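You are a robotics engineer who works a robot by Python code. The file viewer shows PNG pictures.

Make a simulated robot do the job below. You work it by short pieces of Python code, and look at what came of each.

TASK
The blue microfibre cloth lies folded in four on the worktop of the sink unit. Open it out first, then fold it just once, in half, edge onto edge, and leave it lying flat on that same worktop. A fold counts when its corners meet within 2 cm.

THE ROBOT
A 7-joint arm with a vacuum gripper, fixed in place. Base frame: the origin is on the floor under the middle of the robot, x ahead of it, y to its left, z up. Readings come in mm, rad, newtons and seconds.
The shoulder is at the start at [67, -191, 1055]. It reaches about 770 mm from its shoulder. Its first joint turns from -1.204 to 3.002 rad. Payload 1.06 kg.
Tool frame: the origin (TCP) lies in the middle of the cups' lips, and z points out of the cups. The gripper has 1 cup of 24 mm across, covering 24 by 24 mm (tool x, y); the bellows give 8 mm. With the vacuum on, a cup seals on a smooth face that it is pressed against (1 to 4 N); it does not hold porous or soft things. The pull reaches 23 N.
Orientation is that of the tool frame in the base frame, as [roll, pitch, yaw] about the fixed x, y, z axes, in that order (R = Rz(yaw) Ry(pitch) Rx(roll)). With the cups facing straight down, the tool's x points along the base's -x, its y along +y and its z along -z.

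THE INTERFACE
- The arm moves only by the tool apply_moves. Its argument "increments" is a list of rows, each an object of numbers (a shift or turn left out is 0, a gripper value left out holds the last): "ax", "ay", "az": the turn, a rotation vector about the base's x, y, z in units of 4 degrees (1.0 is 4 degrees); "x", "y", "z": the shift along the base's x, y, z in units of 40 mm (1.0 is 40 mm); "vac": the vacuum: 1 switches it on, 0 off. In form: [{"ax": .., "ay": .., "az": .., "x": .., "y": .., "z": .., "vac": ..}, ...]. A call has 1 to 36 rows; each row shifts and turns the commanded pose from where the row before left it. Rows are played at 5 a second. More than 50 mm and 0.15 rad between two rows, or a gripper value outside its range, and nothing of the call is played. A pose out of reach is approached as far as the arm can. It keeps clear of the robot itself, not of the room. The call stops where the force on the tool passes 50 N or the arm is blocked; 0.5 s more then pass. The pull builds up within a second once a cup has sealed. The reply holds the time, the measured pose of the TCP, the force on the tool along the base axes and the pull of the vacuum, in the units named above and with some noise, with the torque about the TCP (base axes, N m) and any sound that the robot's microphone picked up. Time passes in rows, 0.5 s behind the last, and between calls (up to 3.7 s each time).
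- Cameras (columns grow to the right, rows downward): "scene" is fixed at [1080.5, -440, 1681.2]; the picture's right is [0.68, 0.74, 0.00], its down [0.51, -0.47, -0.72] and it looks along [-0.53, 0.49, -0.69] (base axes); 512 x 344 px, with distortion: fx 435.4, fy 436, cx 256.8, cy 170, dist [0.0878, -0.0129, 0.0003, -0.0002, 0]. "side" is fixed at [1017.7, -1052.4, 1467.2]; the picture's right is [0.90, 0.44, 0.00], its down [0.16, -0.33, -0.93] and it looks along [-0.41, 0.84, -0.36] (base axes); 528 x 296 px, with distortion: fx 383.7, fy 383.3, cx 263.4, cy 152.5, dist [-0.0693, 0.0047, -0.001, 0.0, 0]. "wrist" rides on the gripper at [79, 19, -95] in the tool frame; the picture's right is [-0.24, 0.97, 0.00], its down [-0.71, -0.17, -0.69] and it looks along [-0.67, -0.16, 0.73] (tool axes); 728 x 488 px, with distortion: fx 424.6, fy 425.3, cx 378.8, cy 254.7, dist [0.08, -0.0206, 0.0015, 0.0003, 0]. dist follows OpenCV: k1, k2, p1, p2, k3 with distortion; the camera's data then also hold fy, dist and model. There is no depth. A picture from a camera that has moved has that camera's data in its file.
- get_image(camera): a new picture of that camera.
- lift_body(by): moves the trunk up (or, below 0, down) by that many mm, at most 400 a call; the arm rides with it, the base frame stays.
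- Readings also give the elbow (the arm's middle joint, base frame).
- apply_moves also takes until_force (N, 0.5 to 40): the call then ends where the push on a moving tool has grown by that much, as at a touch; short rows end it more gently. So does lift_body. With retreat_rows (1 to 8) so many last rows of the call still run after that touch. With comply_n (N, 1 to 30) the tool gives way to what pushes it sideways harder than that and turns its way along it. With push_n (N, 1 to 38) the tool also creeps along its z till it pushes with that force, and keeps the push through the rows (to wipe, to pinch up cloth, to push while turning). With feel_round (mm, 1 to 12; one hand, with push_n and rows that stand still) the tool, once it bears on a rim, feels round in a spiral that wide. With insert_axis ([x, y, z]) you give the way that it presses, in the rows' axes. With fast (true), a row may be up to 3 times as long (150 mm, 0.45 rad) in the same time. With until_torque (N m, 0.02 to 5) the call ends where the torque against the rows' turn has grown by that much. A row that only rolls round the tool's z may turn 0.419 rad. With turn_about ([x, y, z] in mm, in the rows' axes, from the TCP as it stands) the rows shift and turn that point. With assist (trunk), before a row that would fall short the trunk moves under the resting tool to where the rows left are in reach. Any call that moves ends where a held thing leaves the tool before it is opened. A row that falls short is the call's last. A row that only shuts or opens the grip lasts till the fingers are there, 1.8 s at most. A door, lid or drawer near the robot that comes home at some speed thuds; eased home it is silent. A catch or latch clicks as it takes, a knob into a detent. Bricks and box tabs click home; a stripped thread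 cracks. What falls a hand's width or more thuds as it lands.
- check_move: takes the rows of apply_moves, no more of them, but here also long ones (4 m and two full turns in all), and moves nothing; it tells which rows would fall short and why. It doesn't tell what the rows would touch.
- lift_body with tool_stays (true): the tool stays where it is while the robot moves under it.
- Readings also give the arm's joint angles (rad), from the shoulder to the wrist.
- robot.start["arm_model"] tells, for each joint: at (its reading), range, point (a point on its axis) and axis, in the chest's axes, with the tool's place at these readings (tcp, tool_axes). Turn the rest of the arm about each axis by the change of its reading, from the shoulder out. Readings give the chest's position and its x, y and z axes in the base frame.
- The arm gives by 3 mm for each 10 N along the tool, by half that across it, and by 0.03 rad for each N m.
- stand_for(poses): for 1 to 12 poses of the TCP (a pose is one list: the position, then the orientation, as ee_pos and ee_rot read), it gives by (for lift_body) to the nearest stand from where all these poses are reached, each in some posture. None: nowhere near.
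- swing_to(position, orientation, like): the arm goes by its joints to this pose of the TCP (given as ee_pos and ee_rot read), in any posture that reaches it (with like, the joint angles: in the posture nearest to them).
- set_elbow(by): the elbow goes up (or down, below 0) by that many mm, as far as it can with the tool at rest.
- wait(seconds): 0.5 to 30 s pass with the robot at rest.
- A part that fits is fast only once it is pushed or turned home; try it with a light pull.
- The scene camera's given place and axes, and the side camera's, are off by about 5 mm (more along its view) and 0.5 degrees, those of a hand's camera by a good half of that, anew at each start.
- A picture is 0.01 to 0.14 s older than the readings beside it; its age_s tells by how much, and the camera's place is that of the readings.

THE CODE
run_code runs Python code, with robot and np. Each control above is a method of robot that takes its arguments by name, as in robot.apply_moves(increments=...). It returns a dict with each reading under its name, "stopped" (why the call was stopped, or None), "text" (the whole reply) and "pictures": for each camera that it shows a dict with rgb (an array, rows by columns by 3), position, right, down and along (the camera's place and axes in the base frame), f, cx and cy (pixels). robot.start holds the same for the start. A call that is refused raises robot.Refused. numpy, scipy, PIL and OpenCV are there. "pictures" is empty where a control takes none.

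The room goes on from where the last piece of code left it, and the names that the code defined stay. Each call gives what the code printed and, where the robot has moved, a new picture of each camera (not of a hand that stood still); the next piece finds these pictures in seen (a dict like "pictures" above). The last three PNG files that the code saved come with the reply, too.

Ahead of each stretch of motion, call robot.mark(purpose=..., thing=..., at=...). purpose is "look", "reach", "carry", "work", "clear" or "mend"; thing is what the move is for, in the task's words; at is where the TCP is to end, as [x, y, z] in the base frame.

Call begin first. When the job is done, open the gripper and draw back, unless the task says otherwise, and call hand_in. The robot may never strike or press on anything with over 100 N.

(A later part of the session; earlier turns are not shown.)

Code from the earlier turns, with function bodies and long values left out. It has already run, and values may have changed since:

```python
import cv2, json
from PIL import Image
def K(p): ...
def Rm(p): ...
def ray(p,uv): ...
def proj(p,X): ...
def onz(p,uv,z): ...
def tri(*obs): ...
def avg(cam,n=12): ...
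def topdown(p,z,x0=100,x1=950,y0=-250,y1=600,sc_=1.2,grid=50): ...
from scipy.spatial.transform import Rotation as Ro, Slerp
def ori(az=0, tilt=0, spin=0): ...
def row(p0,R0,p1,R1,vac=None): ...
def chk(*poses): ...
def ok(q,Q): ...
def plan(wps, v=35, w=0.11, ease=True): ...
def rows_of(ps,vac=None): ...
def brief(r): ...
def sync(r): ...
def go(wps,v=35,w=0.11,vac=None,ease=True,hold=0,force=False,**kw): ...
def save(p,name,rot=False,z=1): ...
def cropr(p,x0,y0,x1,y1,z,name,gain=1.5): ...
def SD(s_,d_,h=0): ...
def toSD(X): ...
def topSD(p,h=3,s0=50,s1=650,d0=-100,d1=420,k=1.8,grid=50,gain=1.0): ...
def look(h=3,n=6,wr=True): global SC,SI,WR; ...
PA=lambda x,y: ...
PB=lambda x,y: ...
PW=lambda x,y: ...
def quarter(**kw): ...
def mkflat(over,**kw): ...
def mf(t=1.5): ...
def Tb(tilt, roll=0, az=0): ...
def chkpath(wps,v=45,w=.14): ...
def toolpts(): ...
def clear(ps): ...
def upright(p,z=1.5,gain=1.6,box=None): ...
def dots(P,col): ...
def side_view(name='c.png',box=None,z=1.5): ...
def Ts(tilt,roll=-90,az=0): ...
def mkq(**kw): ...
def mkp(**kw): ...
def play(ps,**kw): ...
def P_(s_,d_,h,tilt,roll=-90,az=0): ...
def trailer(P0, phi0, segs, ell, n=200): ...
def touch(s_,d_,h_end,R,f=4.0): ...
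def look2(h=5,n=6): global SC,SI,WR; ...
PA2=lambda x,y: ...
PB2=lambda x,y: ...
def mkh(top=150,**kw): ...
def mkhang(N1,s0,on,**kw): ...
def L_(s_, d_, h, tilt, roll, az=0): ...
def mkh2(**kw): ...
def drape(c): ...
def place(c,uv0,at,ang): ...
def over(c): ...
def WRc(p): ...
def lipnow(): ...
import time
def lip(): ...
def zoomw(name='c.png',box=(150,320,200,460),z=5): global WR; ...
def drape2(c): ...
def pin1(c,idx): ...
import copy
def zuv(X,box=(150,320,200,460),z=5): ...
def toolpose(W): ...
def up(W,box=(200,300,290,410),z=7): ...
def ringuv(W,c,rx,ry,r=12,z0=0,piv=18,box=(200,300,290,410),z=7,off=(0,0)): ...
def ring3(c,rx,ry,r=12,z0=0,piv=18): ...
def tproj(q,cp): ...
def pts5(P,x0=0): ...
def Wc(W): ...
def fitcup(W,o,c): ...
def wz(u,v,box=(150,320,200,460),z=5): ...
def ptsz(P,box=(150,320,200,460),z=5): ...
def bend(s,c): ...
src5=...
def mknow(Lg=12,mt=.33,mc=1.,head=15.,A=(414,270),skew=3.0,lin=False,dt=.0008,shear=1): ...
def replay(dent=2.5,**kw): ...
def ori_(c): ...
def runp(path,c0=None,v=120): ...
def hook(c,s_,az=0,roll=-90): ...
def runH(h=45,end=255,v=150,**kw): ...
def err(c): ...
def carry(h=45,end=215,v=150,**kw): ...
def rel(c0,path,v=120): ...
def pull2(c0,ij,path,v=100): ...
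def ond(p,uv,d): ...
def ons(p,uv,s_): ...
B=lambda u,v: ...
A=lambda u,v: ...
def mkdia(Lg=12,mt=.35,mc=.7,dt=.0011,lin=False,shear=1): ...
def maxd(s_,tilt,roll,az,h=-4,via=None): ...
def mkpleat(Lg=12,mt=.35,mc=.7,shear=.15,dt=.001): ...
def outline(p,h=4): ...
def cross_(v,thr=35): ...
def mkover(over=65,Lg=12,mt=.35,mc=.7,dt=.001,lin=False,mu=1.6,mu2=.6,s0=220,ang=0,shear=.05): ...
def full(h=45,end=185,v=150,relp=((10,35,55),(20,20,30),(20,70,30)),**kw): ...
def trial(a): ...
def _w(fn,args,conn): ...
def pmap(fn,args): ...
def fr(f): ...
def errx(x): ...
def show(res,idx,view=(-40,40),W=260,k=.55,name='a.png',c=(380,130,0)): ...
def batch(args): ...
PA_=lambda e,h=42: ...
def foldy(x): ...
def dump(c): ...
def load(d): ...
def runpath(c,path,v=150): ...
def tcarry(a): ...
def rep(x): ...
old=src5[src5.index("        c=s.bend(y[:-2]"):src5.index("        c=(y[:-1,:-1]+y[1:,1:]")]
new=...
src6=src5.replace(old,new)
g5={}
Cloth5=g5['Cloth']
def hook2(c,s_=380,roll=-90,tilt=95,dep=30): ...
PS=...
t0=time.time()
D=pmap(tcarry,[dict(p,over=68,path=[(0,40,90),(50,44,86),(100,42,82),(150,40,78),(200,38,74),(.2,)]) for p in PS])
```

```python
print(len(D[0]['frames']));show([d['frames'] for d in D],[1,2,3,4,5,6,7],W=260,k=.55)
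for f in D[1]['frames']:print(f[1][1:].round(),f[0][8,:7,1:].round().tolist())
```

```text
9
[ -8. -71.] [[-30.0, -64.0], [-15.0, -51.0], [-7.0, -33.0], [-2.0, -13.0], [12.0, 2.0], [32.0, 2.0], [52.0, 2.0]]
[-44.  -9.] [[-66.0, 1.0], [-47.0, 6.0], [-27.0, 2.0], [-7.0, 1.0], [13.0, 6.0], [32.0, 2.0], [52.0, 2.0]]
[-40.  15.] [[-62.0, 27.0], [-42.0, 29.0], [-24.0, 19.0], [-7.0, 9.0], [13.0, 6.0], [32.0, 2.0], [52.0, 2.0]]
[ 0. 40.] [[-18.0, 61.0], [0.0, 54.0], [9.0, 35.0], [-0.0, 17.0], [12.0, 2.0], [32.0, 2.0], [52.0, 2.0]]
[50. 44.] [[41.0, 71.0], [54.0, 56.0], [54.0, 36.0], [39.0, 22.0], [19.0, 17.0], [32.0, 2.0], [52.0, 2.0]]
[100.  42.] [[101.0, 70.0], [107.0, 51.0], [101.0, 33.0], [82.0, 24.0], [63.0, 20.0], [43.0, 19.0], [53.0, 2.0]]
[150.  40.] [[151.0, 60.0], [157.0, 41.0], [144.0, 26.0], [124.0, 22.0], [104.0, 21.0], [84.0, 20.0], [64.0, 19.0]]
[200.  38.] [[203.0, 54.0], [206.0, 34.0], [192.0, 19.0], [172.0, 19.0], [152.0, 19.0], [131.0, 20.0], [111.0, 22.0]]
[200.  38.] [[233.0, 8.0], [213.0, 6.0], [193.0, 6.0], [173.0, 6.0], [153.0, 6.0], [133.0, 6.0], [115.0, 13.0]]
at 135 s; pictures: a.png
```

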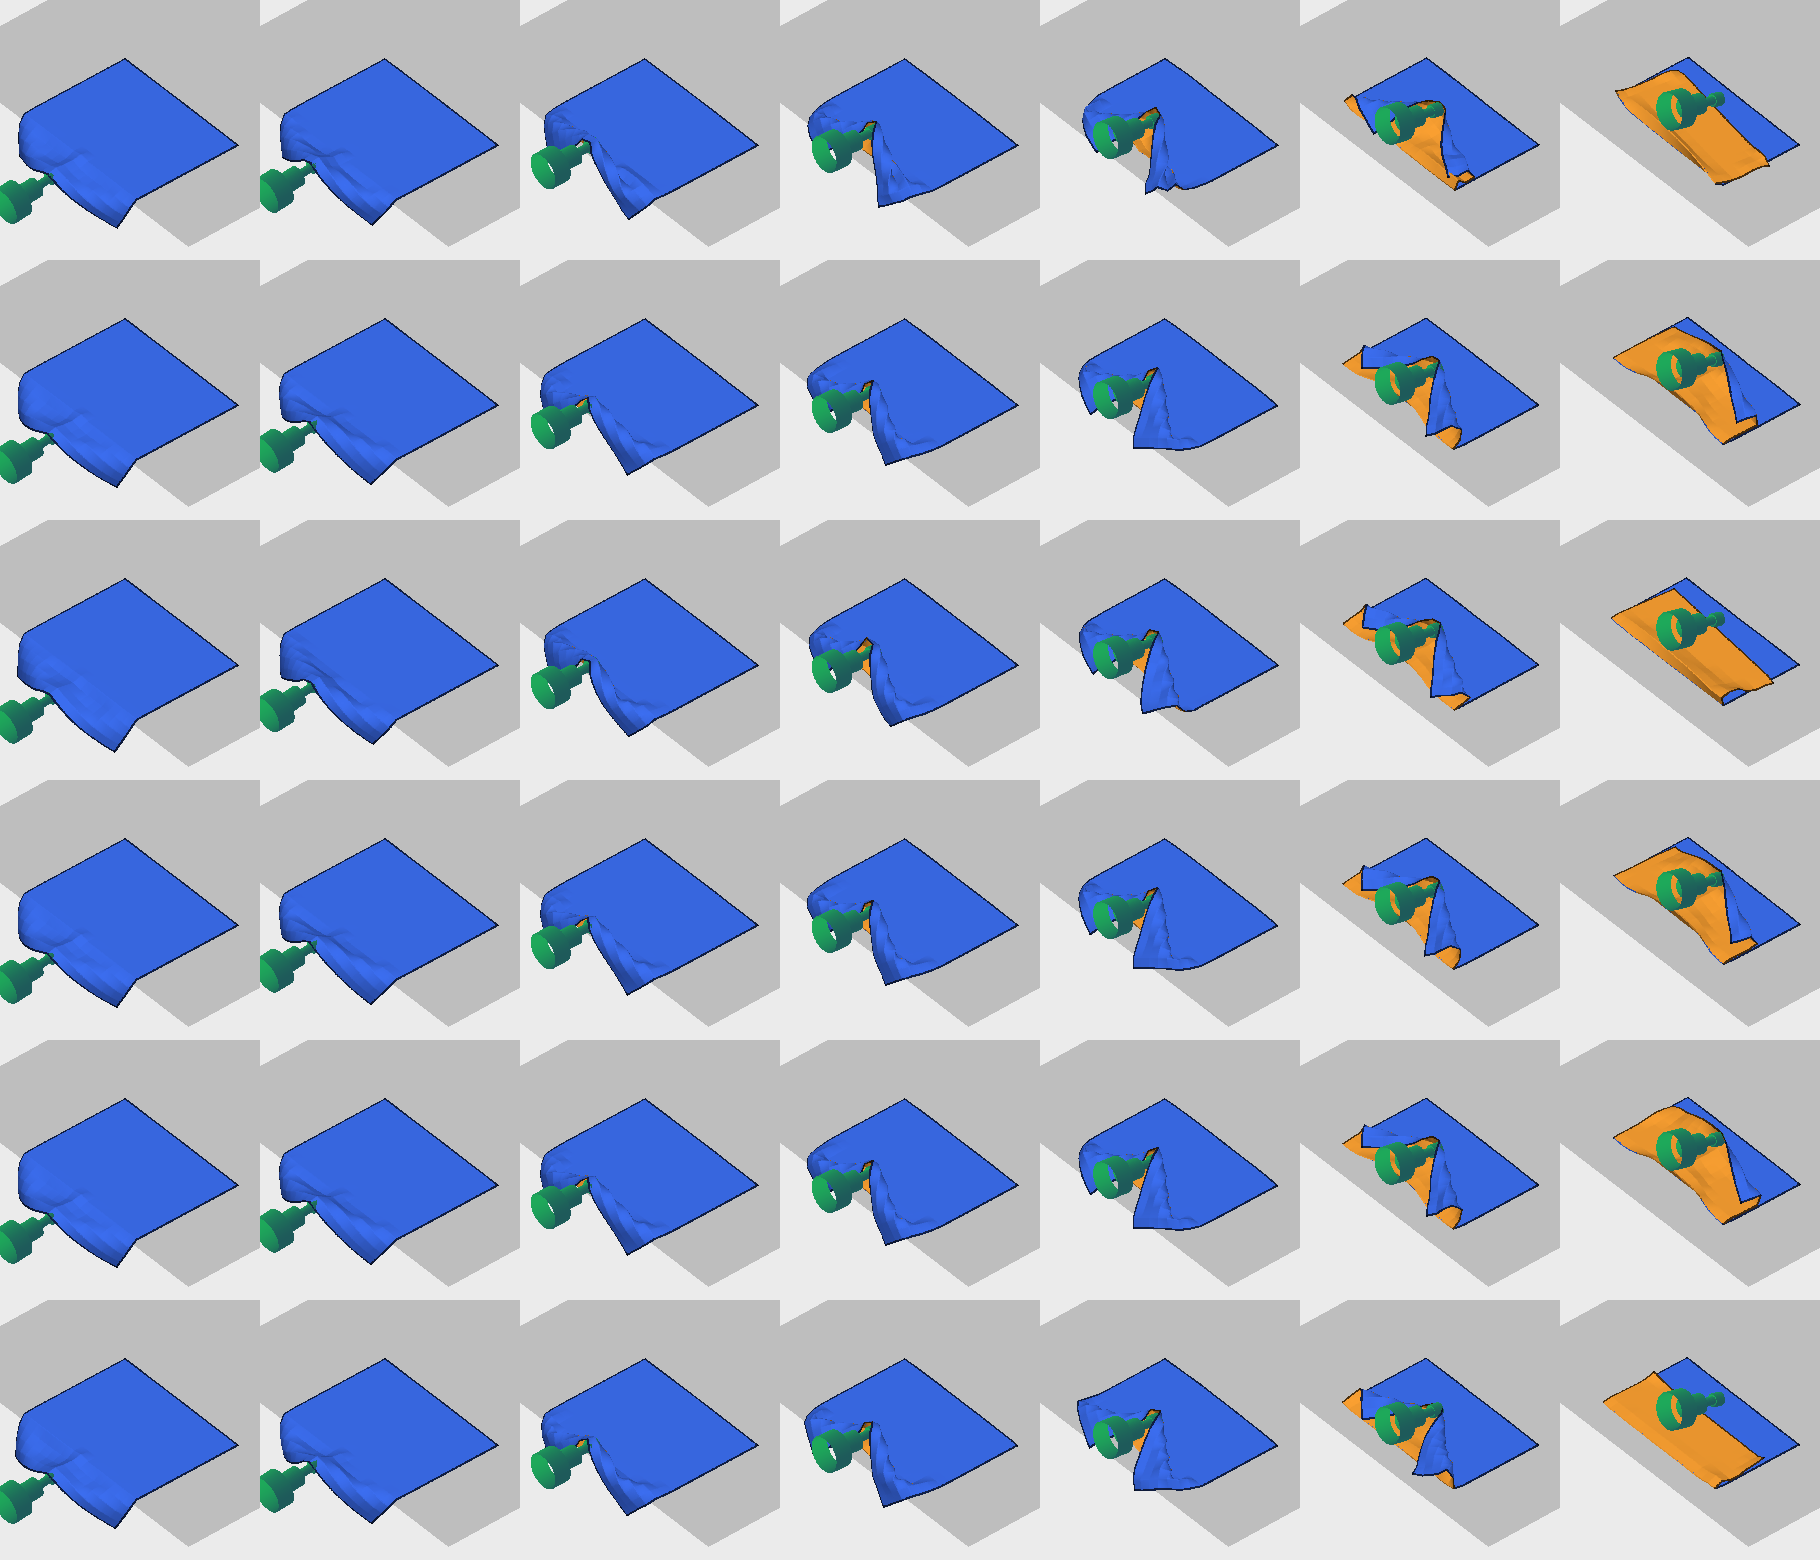

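```python
def hook3(c,df=-18,s_=380,roll=-90,tilt=95,dep=34):
    X=c.x.reshape(-1,3);k=np.abs(X[:,0]-s_)<22;hb=X[k,2].min();db=X[k][X[k,2].argmin(),1]
    d0=min(db+dep,24)
    c.put([s_,d0,hb-17],Ts(tilt,roll));c.move([s_,d0,hb-9],v=80,snap=0)
    c.move([s_,(d0+df)/2-6,hb+4],v=100,snap=0);c.move([s_,df,hb+26],v=100);c.move([s_,df,0],v=110)
def tcarry(a):
    a=dict(a);path=a.pop('path');df=a.pop('df');c=mkover(**a);hook3(c,df);runpath(c,path);return dump(c)
def trel(a):
    c=load(D[a[0]]);c.snap();e=c.p[1];runpath(c,[(e+q[0],)+tuple(q[1:]) if len(q)>1 else q for q in a[1]],120);c.move(t=.6);return dump(c)
PS=[dict(mc=.45,Lg=12),dict(mc=.45,Lg=15),dict(mc=.45,Lg=18),dict(mc=.6,Lg=15),dict(mc=.35,Lg=15),dict(mc=.45,Lg=15,shear=.03,mu=1.2,mu2=.35)]
t0=time.time();D=pmap(tcarry,[dict(p,over=64,df=-18,path=[(5,32,92),(50,44,88),(100,44,84),(150,42,82),(195,42,80),(.2,)]) for p in PS])
for p,d in zip(PS,D):print(p,rep(d['x']),'\n    ',d['x'][8,:6,1:].round().tolist())
E=pmap(trel,[(i,[(10,32,58),(22,22,35),(40,22,30),(45,70,30)]) for i in range(6)])
for d in E:print(rep(d['x']))
print(time.time()-t0)
show([d['frames']+e['frames'] for d,e in zip(D,E)],[2,4,7,11,12,13,14],W=260,k=.55)
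```

```text
{'mc': 0.45, 'Lg': 12} ('fold', [140.0, 140.0, 140.0, 140.0, 140.0], np.float64(139.8), 'far', [260.0, 258.0, 259.0], ([[2, -42], [2, -40], [-4, -44]], 22)) 
     [[218.0, 6.0], [198.0, 6.0], [178.0, 6.0], [158.0, 6.0], [138.0, 6.0], [118.0, 6.0]]
{'mc': 0.45, 'Lg': 15} ('fold', [140.0, 140.0, 140.0, 140.0, 139.0], np.float64(139.6), 'far', [259.0, 257.0, 258.0], ([[1, -41], [2, -40], [2, -43]], 10)) 
     [[217.0, 6.0], [197.0, 6.0], [177.0, 6.0], [157.0, 6.0], [137.0, 6.0], [117.0, 6.0]]
{'mc': 0.45, 'Lg': 18} ('fold', [141.0, 139.0, 137.0, 134.0, 131.0], np.float64(136.4), 'far', [259.0, 257.0, 257.0], ([[11, -39], [11, -49], [10, -62]], 21)) 
     [[209.0, 6.0], [189.0, 6.0], [169.0, 6.0], [149.0, 6.0], [129.0, 6.0], [109.0, 8.0]]
{'mc': 0.6, 'Lg': 15} ('fold', [140.0, 140.0, 140.0, 139.0, 139.0], np.float64(139.6), 'far', [259.0, 257.0, 258.0], ([[2, -40], [2, -40], [-1, -47]], 20)) 
     [[217.0, 6.0], [197.0, 6.0], [177.0, 6.0], [157.0, 6.0], [137.0, 6.0], [117.0, 6.0]]
{'mc': 0.35, 'Lg': 15} ('fold', [140.0, 140.0, 140.0, 140.0, 139.0], np.float64(139.6), 'far', [259.0, 257.0, 257.0], ([[2, -41], [2, -40], [2, -43]], 10)) 
     [[217.0, 6.0], [197.0, 6.0], [177.0, 6.0], [157.0, 6.0], [137.0, 6.0], [117.0, 6.0]]
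{'mc': 0.45, 'Lg': 15, 'shear': 0.03, 'mu': 1.2, 'mu2': 0.35} ('fold', [140.0, 140.0, 140.0, 140.0, 140.0], np.float64(139.7), 'far', [260.0, 259.0, 257.0], ([[4, -40], [2, -45], [-42, -138]], 31)) 
     [[214.0, 18.0], [198.0, 6.0], [178.0, 6.0], [158.0, 6.0], [138.0, 6.0], [118.0, 6.0]]
('fold', [140.0, 140.0, 140.0, 140.0, 140.0], np.float64(139.8), 'far', [260.0, 258.0, 259.0], ([[1, -41], [1, -40], [2, -41]], 6))
('fold', [140.0, 140.0, 140.0, 139.0, 139.0], np.float64(139.6), 'far', [259.0, 257.0, 258.0], ([[2, -41], [2, -40], [2, -43]], 11))
('fold', [140.0, 139.0, 136.0, 133.0, 130.0], np.float64(135.9), 'far', [259.0, 257.0, 257.0], ([[11, -40], [10, -49], [10, -63]], 21))
('fold', [140.0, 140.0, 140.0, 139.0, 139.0], np.float64(139.6), 'far', [259.0, 257.0, 258.0], ([[2, -41], [2, -40], [2, -43]], 11))
('fold', [140.0, 140.0, 140.0, 140.0, 139.0], np.float64(139.6), 'far', [259.0, 257.0, 257.0], ([[1, -41], [1, -40], [2, -43]], 10))
('fold', [140.0, 140.0, 140.0, 140.0, 140.0], np.float64(139.7), 'far', [260.0, 259.0, 258.0], ([[2, -40], [2, -41], [2, -41]], 7))
60.927611112594604
Traceback (most recent call last):
  File "code104", line 16, in <module>
    show([d['frames']+e['frames'] for d,e in zip(D,E)],[2,4,7,11,12,13,14],W=260,k=.55)
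    ~~~~^^^^^^^^^^^^^^^^^^^^^^^^^^^^^^^^^^^^^^^^^^^^^^^^^^^^^^^^^^^^^^^^^^^^^^^^^^^^^^^
  File "code99", line 20, in show
    Image.fromarray(np.vstack([np.hstack([cV.draw(fr(r[i]),view,W=W,c=c,k=k) for i in idx]) for r in res])).save(name)
                                                     ~^^^
IndexError: list index out of range
at 135 s; pictures: none, as the robot has not moved
```

```python
def prof(frs,name='a.png',W=300,k=2.2):
    rows=[]
    for F in frs:
        ims=[]
        for x,p,q in F:
            im=np.full((W,W,3),240,'u1');R=Ro.from_quat(q).as_matrix();P=lambda X:(np.stack([(X[...,1]-p[1])*k+W*.6,W*.5-(X[...,2]-p[2])*k],-1)*8).astype('i4')
            cv2.fillPoly(im,[P(np.array([[0,0,0],[0,600,0],[0,600,-30],[0,0,-30.]]))],(190,190,190),8,3)
            z=R[:,2];n=np.array([0,-z[2],z[1]])
            for a0,a1,rr in g5['CYL'][:4]:cv2.fillPoly(im,[P(np.array([p-z*a0+n*rr,p-z*a1+n*rr,p-z*a1-n*rr,p-z*a0-n*rr]))],(30,140,90),8,3)
            for i,col in((16,(255,170,170)),(12,(250,200,90)),(9,(120,160,250)),(8,(0,0,200))):
                cv2.polylines(im,[P(x[i])],False,col,2,16,3)
            for u in P(x[8]):cv2.circle(im,tuple(map(int,u)),24,(0,0,0),-1,16,3)
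            ims.append(im)
        rows.append(np.hstack(ims))
    Image.fromarray(np.vstack(rows)).save(name)
prof([d['frames'][:7] for d in D[:3]],W=260,k=1.9)
```

```text
at 135 s; pictures: a.png
```

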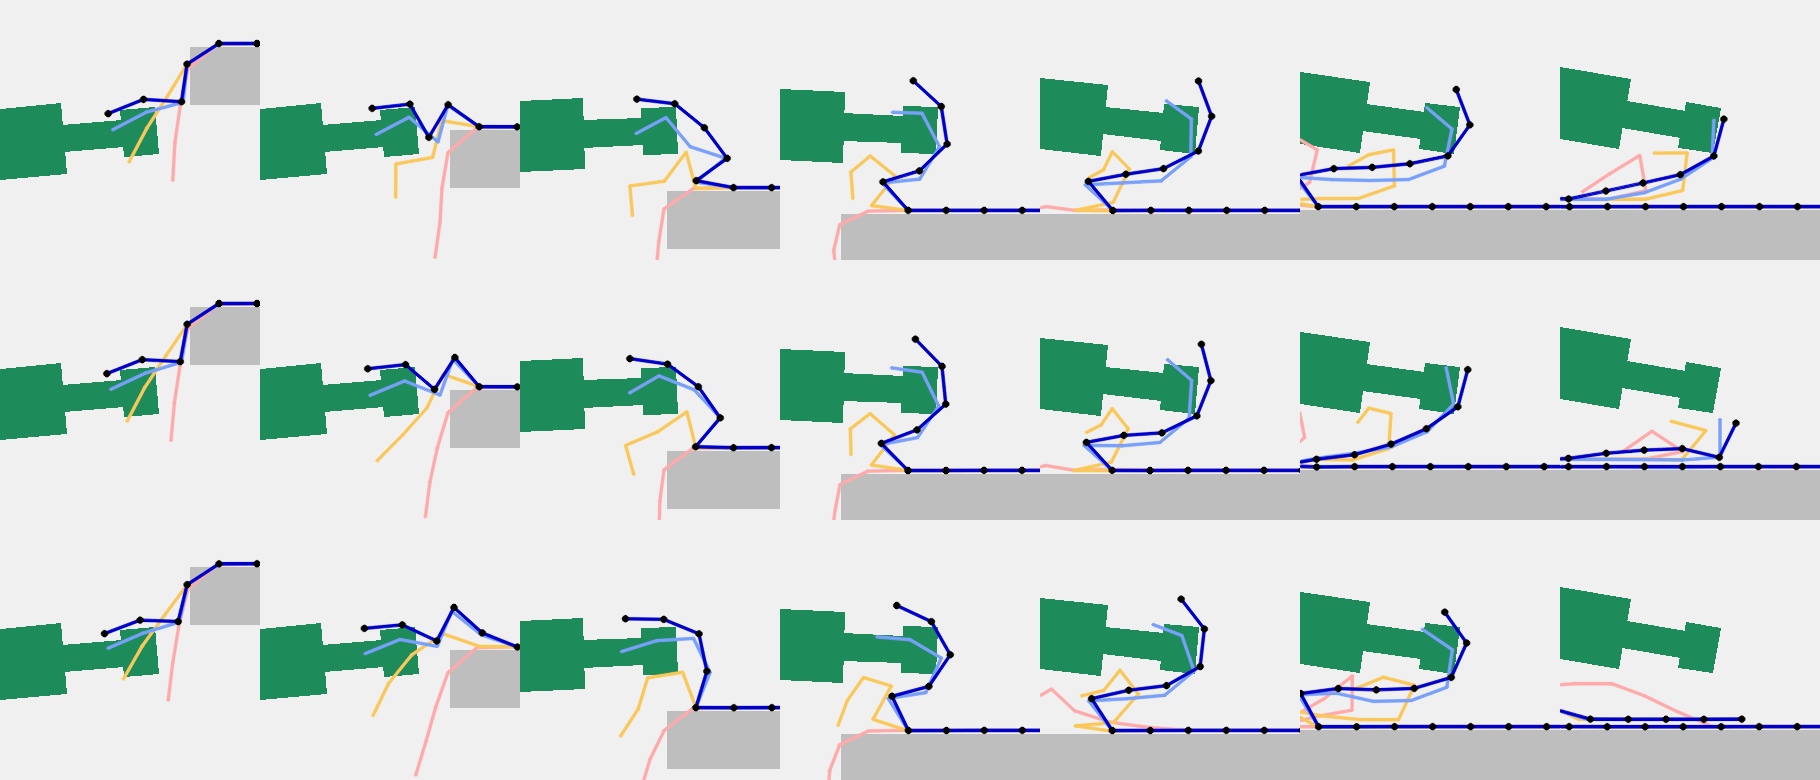

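```python
i0=src6.index("            if near.any():");i1=src6.index("        e=np.stack([10-Z[:,1]")
new='''            if not hasattr(s,'anc'): s.anc=np.zeros((len(s.sp),3));s.age=np.full(len(s.sp),-99)
            if near.any():
                ix=np.where(near[s.sp[:,0]])[0];sp=s.sp[ix];S=(Z[sp[:,0]]+Z[sp[:,1]])/2;q=(S-p)@Rm;d,n=tool_sdf(q);pen=s.th/2-d;k=pen>0
                if k.any():
                    ix,sp,q,n,pen=ix[k],sp[k],q[k],n[k],np.minimum(pen[k],1.5)
                    q0=((X[sp[:,0]]+X[sp[:,1]])/2-s.p)@R0;an=np.where((s.k-s.age[ix]>2)[:,None],q0,s.anc[ix])
                    r=q-an;r-=n*dot(r,n)[:,None];r*=np.minimum(1,np.where(q[:,2]>-19,s.mu,s.mu2)*pen/(nrm(r)+1e-9))[:,None]
                    s.anc[ix]=q-r;s.age[ix]=s.k
                    c=(n*pen[:,None]-r)@Rm.T;cnt=np.bincount(sp.ravel(),minlength=M)
                    c/=((cnt[sp[:,0]]+cnt[sp[:,1]])/2)[:,None]
                    for q in range(3):Z[:,q]+=np.bincount(sp.ravel(),np.repeat(c[:,q],2),M)*.7
'''
src7=src6[:i0]+new+src6[i1:];g5={};exec(src7,g5);Cloth5=g5['Cloth'];cV=mkover()
t0=time.time();D=pmap(tcarry,[dict(p,over=64,df=-18,path=[(5,32,92),(50,44,88),(100,44,84),(150,42,82),(195,42,80),(.2,)]) for p in PS])
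for p,d in zip(PS,D):print(p,rep(d['x']),'\n    ',d['x'][8,:6,1:].round().tolist())
E=pmap(trel,[(i,[(10,32,58),(22,22,35),(40,22,30),(45,70,30)]) for i in range(6)])
for d in E:print(rep(d['x']))
print(time.time()-t0)
FF=[d['frames']+e['frames'] for d,e in zip(D,E)];print(len(FF[0]))
show(FF,[3,5,7,10,11,12,13],W=260,k=.55);prof([[F[i] for i in (2,4,7,9,10,11,12)] for F in FF[:3]],'b.png',W=260,k=1.9)
```

```text
{'mc': 0.45, 'Lg': 12} ('fold', [156.0, 155.0, 153.0, 153.0, 153.0], np.float64(153.8), 'far', [263.0, 262.0, 264.0], ([[10, -90], [-2, -82], [-23, -135]], 60)) 
     [[180.0, 61.0], [199.0, 53.0], [196.0, 33.0], [177.0, 25.0], [158.0, 18.0], [139.0, 12.0]]
{'mc': 0.45, 'Lg': 15} ('fold', [159.0, 157.0, 156.0, 155.0, 154.0], np.float64(156.3), 'far', [260.0, 260.0, 261.0], ([[8, -83], [-4, -78], [-26, -135]], 61)) 
     [[182.0, 62.0], [199.0, 52.0], [196.0, 32.0], [188.0, 13.0], [169.0, 6.0], [149.0, 6.0]]
{'mc': 0.45, 'Lg': 18} ('fold', [160.0, 157.0, 155.0, 155.0, 154.0], np.float64(156.1), 'far', [257.0, 258.0, 259.0], ([[12, -7], [-8, -74], [-30, -136]], 61)) 
     [[184.0, 61.0], [199.0, 51.0], [195.0, 31.0], [183.0, 15.0], [165.0, 7.0], [145.0, 6.0]]
{'mc': 0.6, 'Lg': 15} ('fold', [155.0, 155.0, 154.0, 154.0, 152.0], np.float64(153.9), 'far', [261.0, 261.0, 262.0], ([[9, -92], [-4, -78], [-33, -144]], 62)) 
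     [[183.0, 62.0], [199.0, 51.0], [195.0, 32.0], [181.0, 18.0], [165.0, 6.0], [145.0, 6.0]]
{'mc': 0.35, 'Lg': 15} ('fold', [160.0, 159.0, 158.0, 157.0, 156.0], np.float64(157.9), 'far', [260.0, 260.0, 261.0], ([[8, -79], [-4, -78], [-25, -131]], 61)) 
     [[182.0, 62.0], [199.0, 52.0], [199.0, 32.0], [193.0, 13.0], [174.0, 6.0], [154.0, 6.0]]
{'mc': 0.45, 'Lg': 15, 'shear': 0.03, 'mu': 1.2, 'mu2': 0.35} ('fold', [152.0, 151.0, 150.0, 149.0, 145.0], np.float64(149.2), 'far', [261.0, 262.0, 262.0], ([[11, -103], [-5, -79], [-55, -164]], 62)) 
     [[183.0, 62.0], [200.0, 52.0], [195.0, 32.0], [178.0, 22.0], [159.0, 15.0], [140.0, 11.0]]
('fold', [178.0, 175.0, 173.0, 176.0, 178.0], np.float64(175.5), 'far', [268.0, 268.0, 270.0], ([[23, 33], [-12, 22], [-13, 32]], 25))
('fold', [172.0, 171.0, 170.0, 173.0, 177.0], np.float64(172.6), 'far', [265.0, 263.0, 266.0], ([[8, 21], [7, 16], [-22, 30]], 25))
('fold', [172.0, 173.0, 173.0, 173.0, 174.0], np.float64(173.0), 'far', [260.0, 261.0, 263.0], ([[-2, 20], [-2, 23], [-2, 24]], 21))
('fold', [162.0, 161.0, 161.0, 166.0, 170.0], np.float64(163.6), 'far', [267.0, 266.0, 268.0], ([[7, 4], [-15, 1], [-16, 16]], 23))
('fold', [173.0, 172.0, 172.0, 175.0, 178.0], np.float64(173.8), 'far', [265.0, 263.0, 266.0], ([[5, 23], [5, 19], [-21, 33]], 24))
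('fold', [180.0, 176.0, 172.0, 176.0, 178.0], np.float64(175.8), 'far', [264.0, 264.0, 263.0], ([[24, 38], [-9, 21], [-10, 34]], 24))
55.632251262664795
14
at 135 s; pictures: a.png, b.png
```

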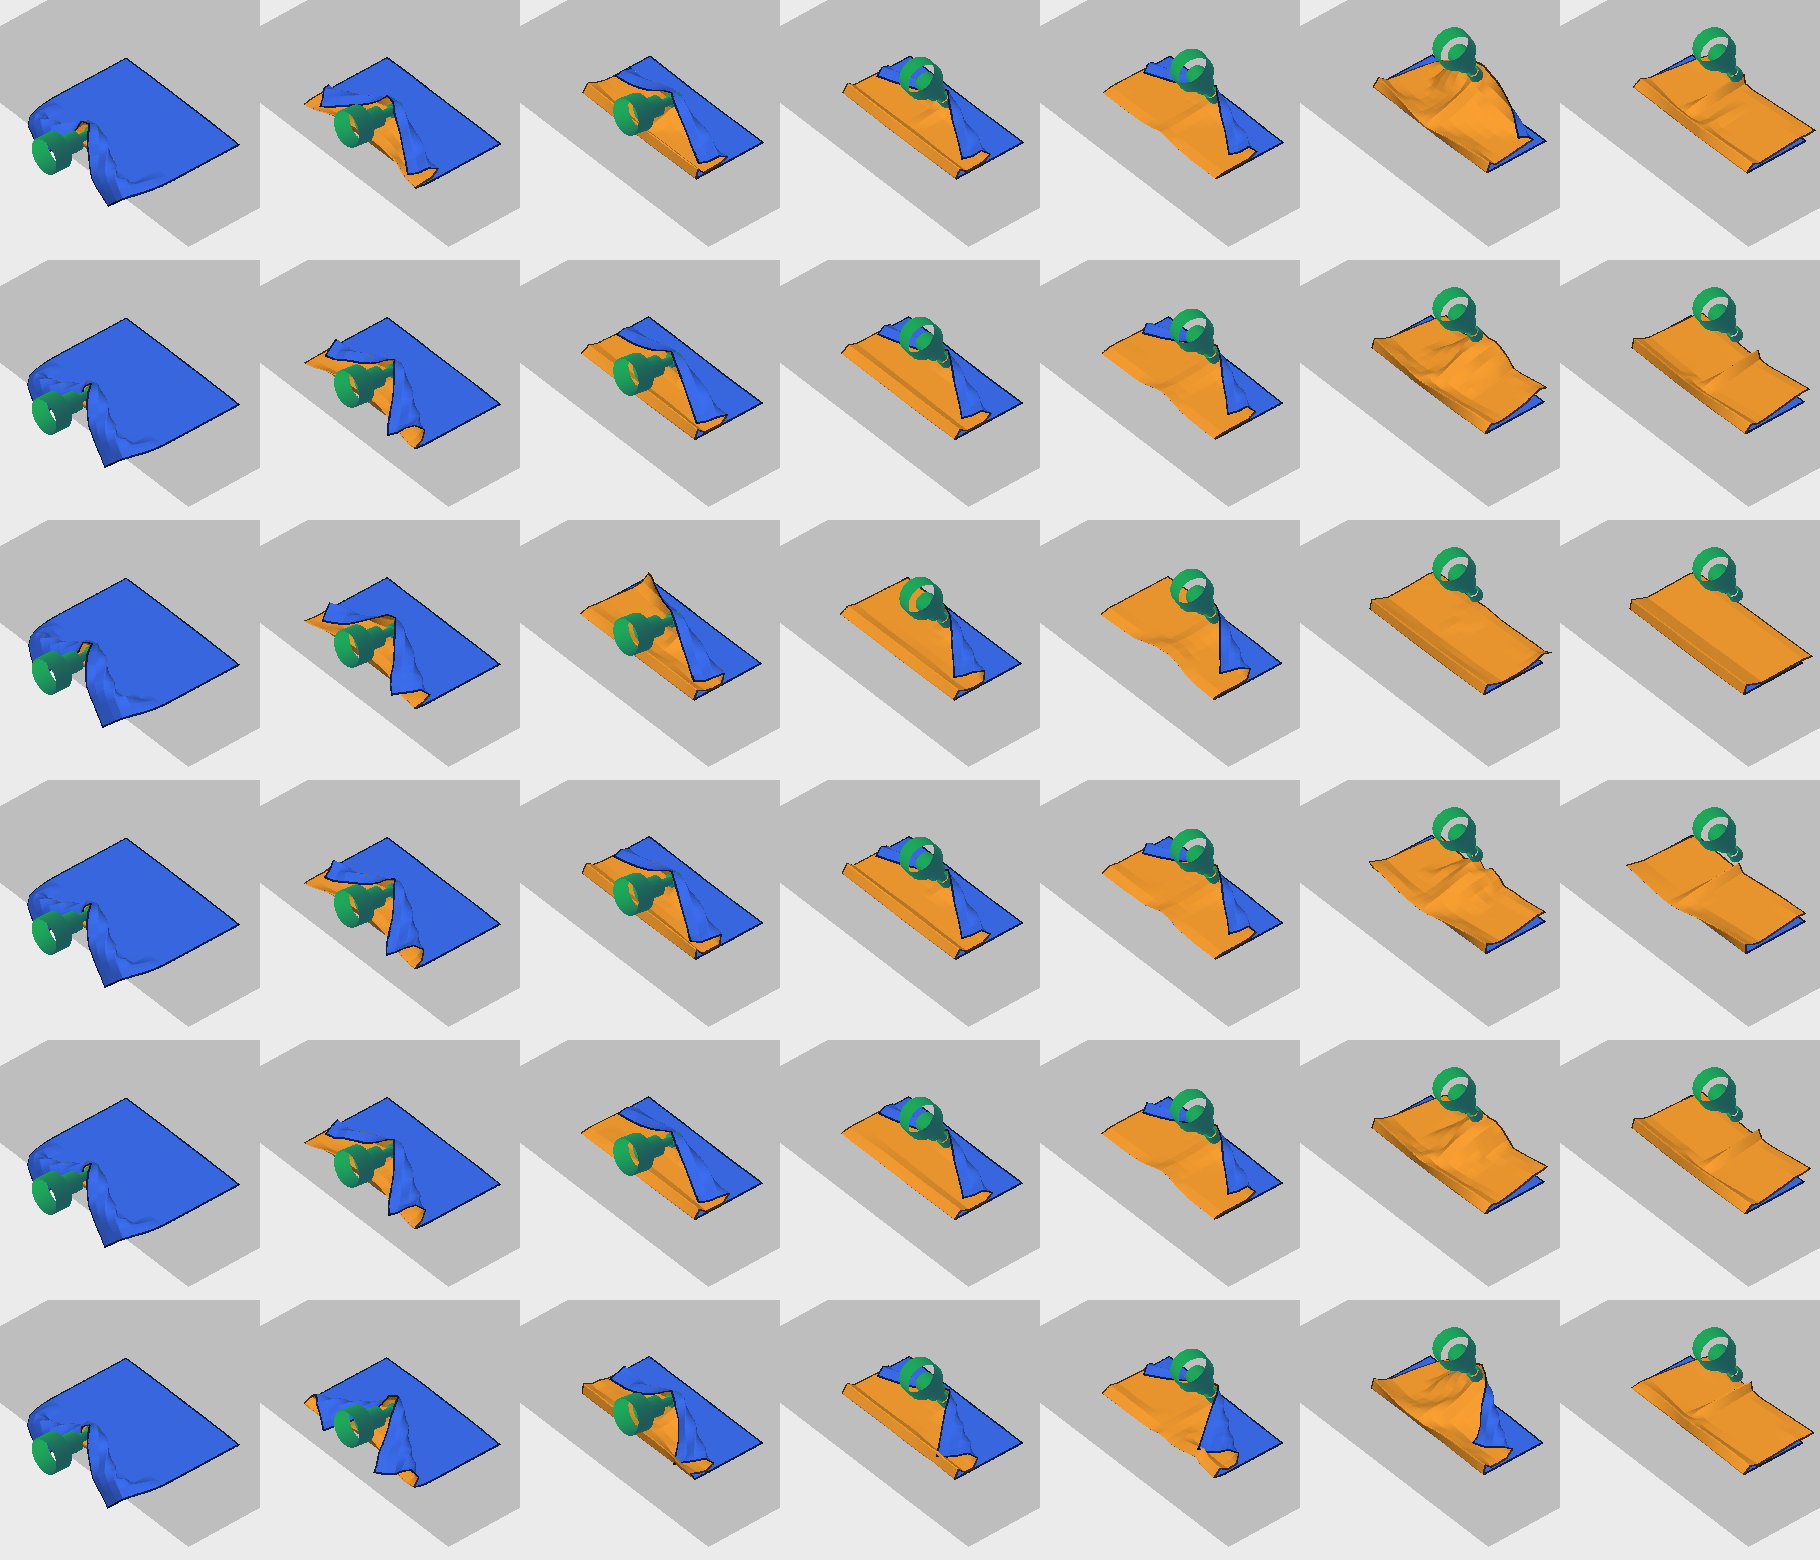

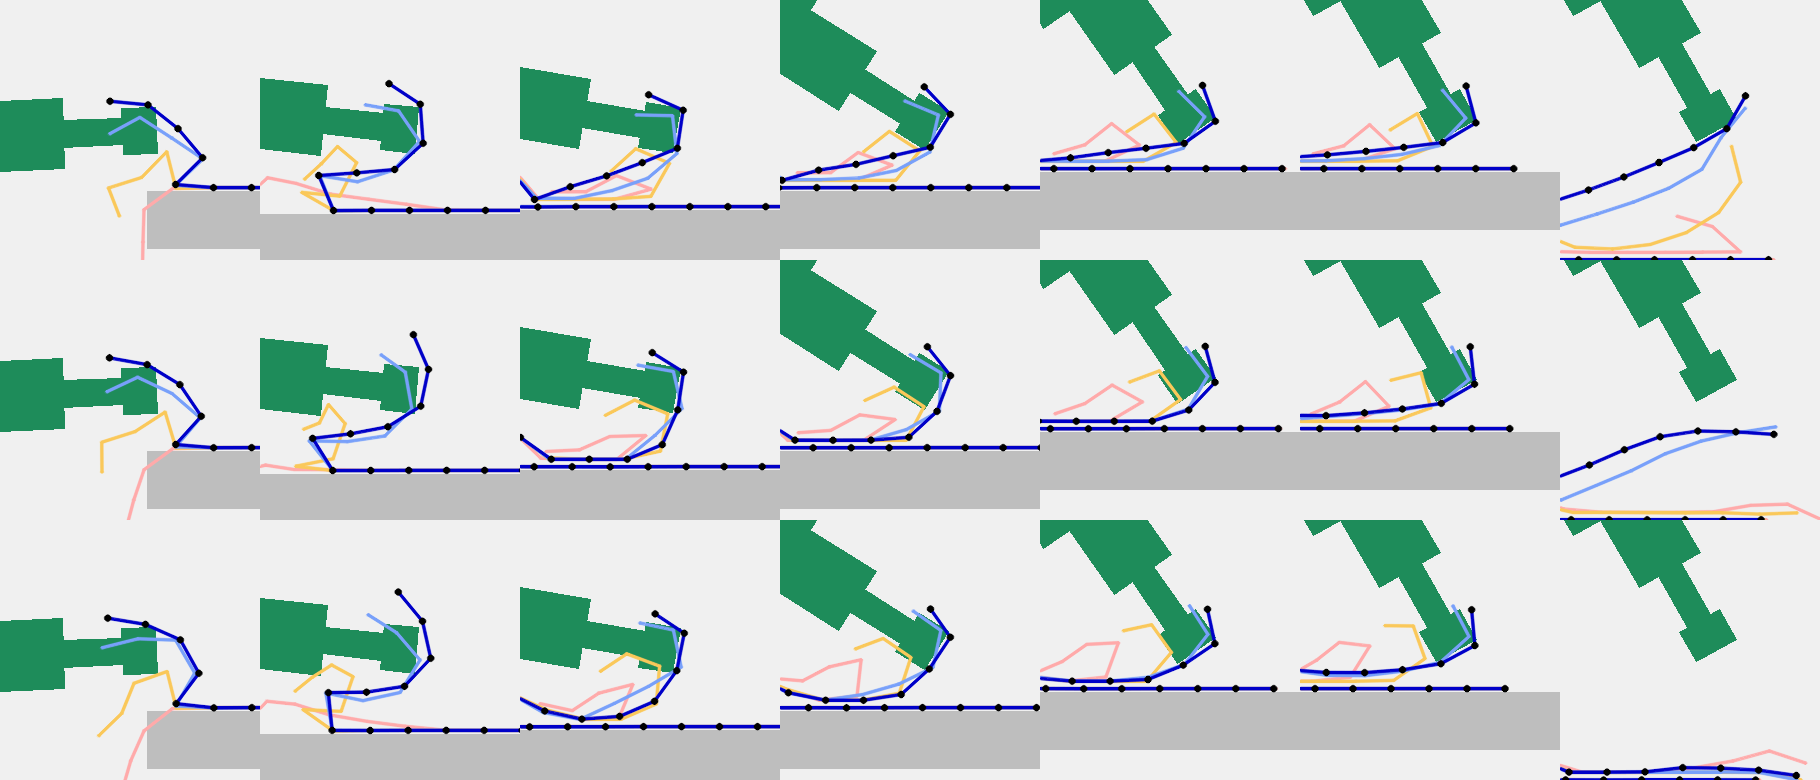

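```python
RA=[(5,32,58),(10,22,35),(12,16,12),(12,35,12),(12,70,12)]
RB=[(5,32,58),(10,22,35),(12,16,12),(-8,20,12),(-15,60,12)]
RC=[(-8,78,75),(8,40,60),(14,20,30),(0,22,20),(-10,60,20)]
RD=[(4,45,60),(8,45,40),(10,45,15),(10,60,15),(10,85,15)]
t0=time.time();jobs=[(i,R_) for R_ in (RA,RB,RC,RD) for i in (0,1,5)];E=pmap(trel,jobs)
for d in E:print(rep(d['x']))
print(time.time()-t0)
show([e['frames'] for e in E[:6]],[1,2,3,4,5,6],W=270,k=.6,c=(380,170,0));show([e['frames'] for e in E[6:]],[1,2,3,4,5,6],W=270,k=.6,name='b.png',c=(380,170,0))
```

```text
('fold', [154.0, 155.0, 155.0, 154.0, 154.0], np.float64(154.5), 'far', [263.0, 262.0, 264.0], ([[1, -17], [1, -16], [1, -19]], 20))
('fold', [158.0, 158.0, 158.0, 157.0, 157.0], np.float64(157.4), 'far', [260.0, 260.0, 261.0], ([[1, -6], [1, -7], [1, -10]], 16))
('fold', [157.0, 154.0, 151.0, 150.0, 146.0], np.float64(151.7), 'far', [261.0, 262.0, 262.0], ([[12, -9], [1, -45], [-54, -163]], 29))
('fold', [140.0, 140.0, 140.0, 140.0, 140.0], np.float64(139.8), 'far', [263.0, 262.0, 264.0], ([[0, -41], [0, -40], [0, -41]], 7))
('fold', [158.0, 158.0, 158.0, 157.0, 157.0], np.float64(157.4), 'far', [260.0, 260.0, 261.0], ([[1, -6], [1, -7], [1, -10]], 16))
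('fold', [157.0, 154.0, 151.0, 150.0, 146.0], np.float64(151.6), 'far', [261.0, 262.0, 262.0], ([[12, -10], [0, -46], [-54, -163]], 29))
('fold', [160.0, 160.0, 160.0, 160.0, 160.0], np.float64(159.8), 'far', [263.0, 262.0, 264.0], ([[24, -116], [-3, -72], [-49, -148]], 83))
('fold', [160.0, 160.0, 160.0, 160.0, 159.0], np.float64(159.7), 'far', [261.0, 260.0, 261.0], ([[1, -80], [1, -80], [1, -81]], 10))
('fold', [160.0, 159.0, 157.0, 154.0, 153.0], np.float64(156.5), 'far', [262.0, 262.0, 262.0], ([[9, -80], [-3, -67], [-45, -158]], 29))
('fold', [160.0, 160.0, 160.0, 160.0, 159.0], np.float64(159.8), 'far', [263.0, 262.0, 264.0], ([[0, -40], [1, -40], [1, -41]], 9))
('fold', [159.0, 159.0, 159.0, 158.0, 157.0], np.float64(158.4), 'far', [260.0, 260.0, 261.0], ([[1, -81], [1, -83], [1, -88]], 16))
('fold', [159.0, 157.0, 156.0, 155.0, 154.0], np.float64(156.3), 'far', [261.0, 262.0, 262.0], ([[8, -4], [-3, -35], [-62, -156]], 30))
58.44575238227844
at 135 s; pictures: a.png, b.png
```

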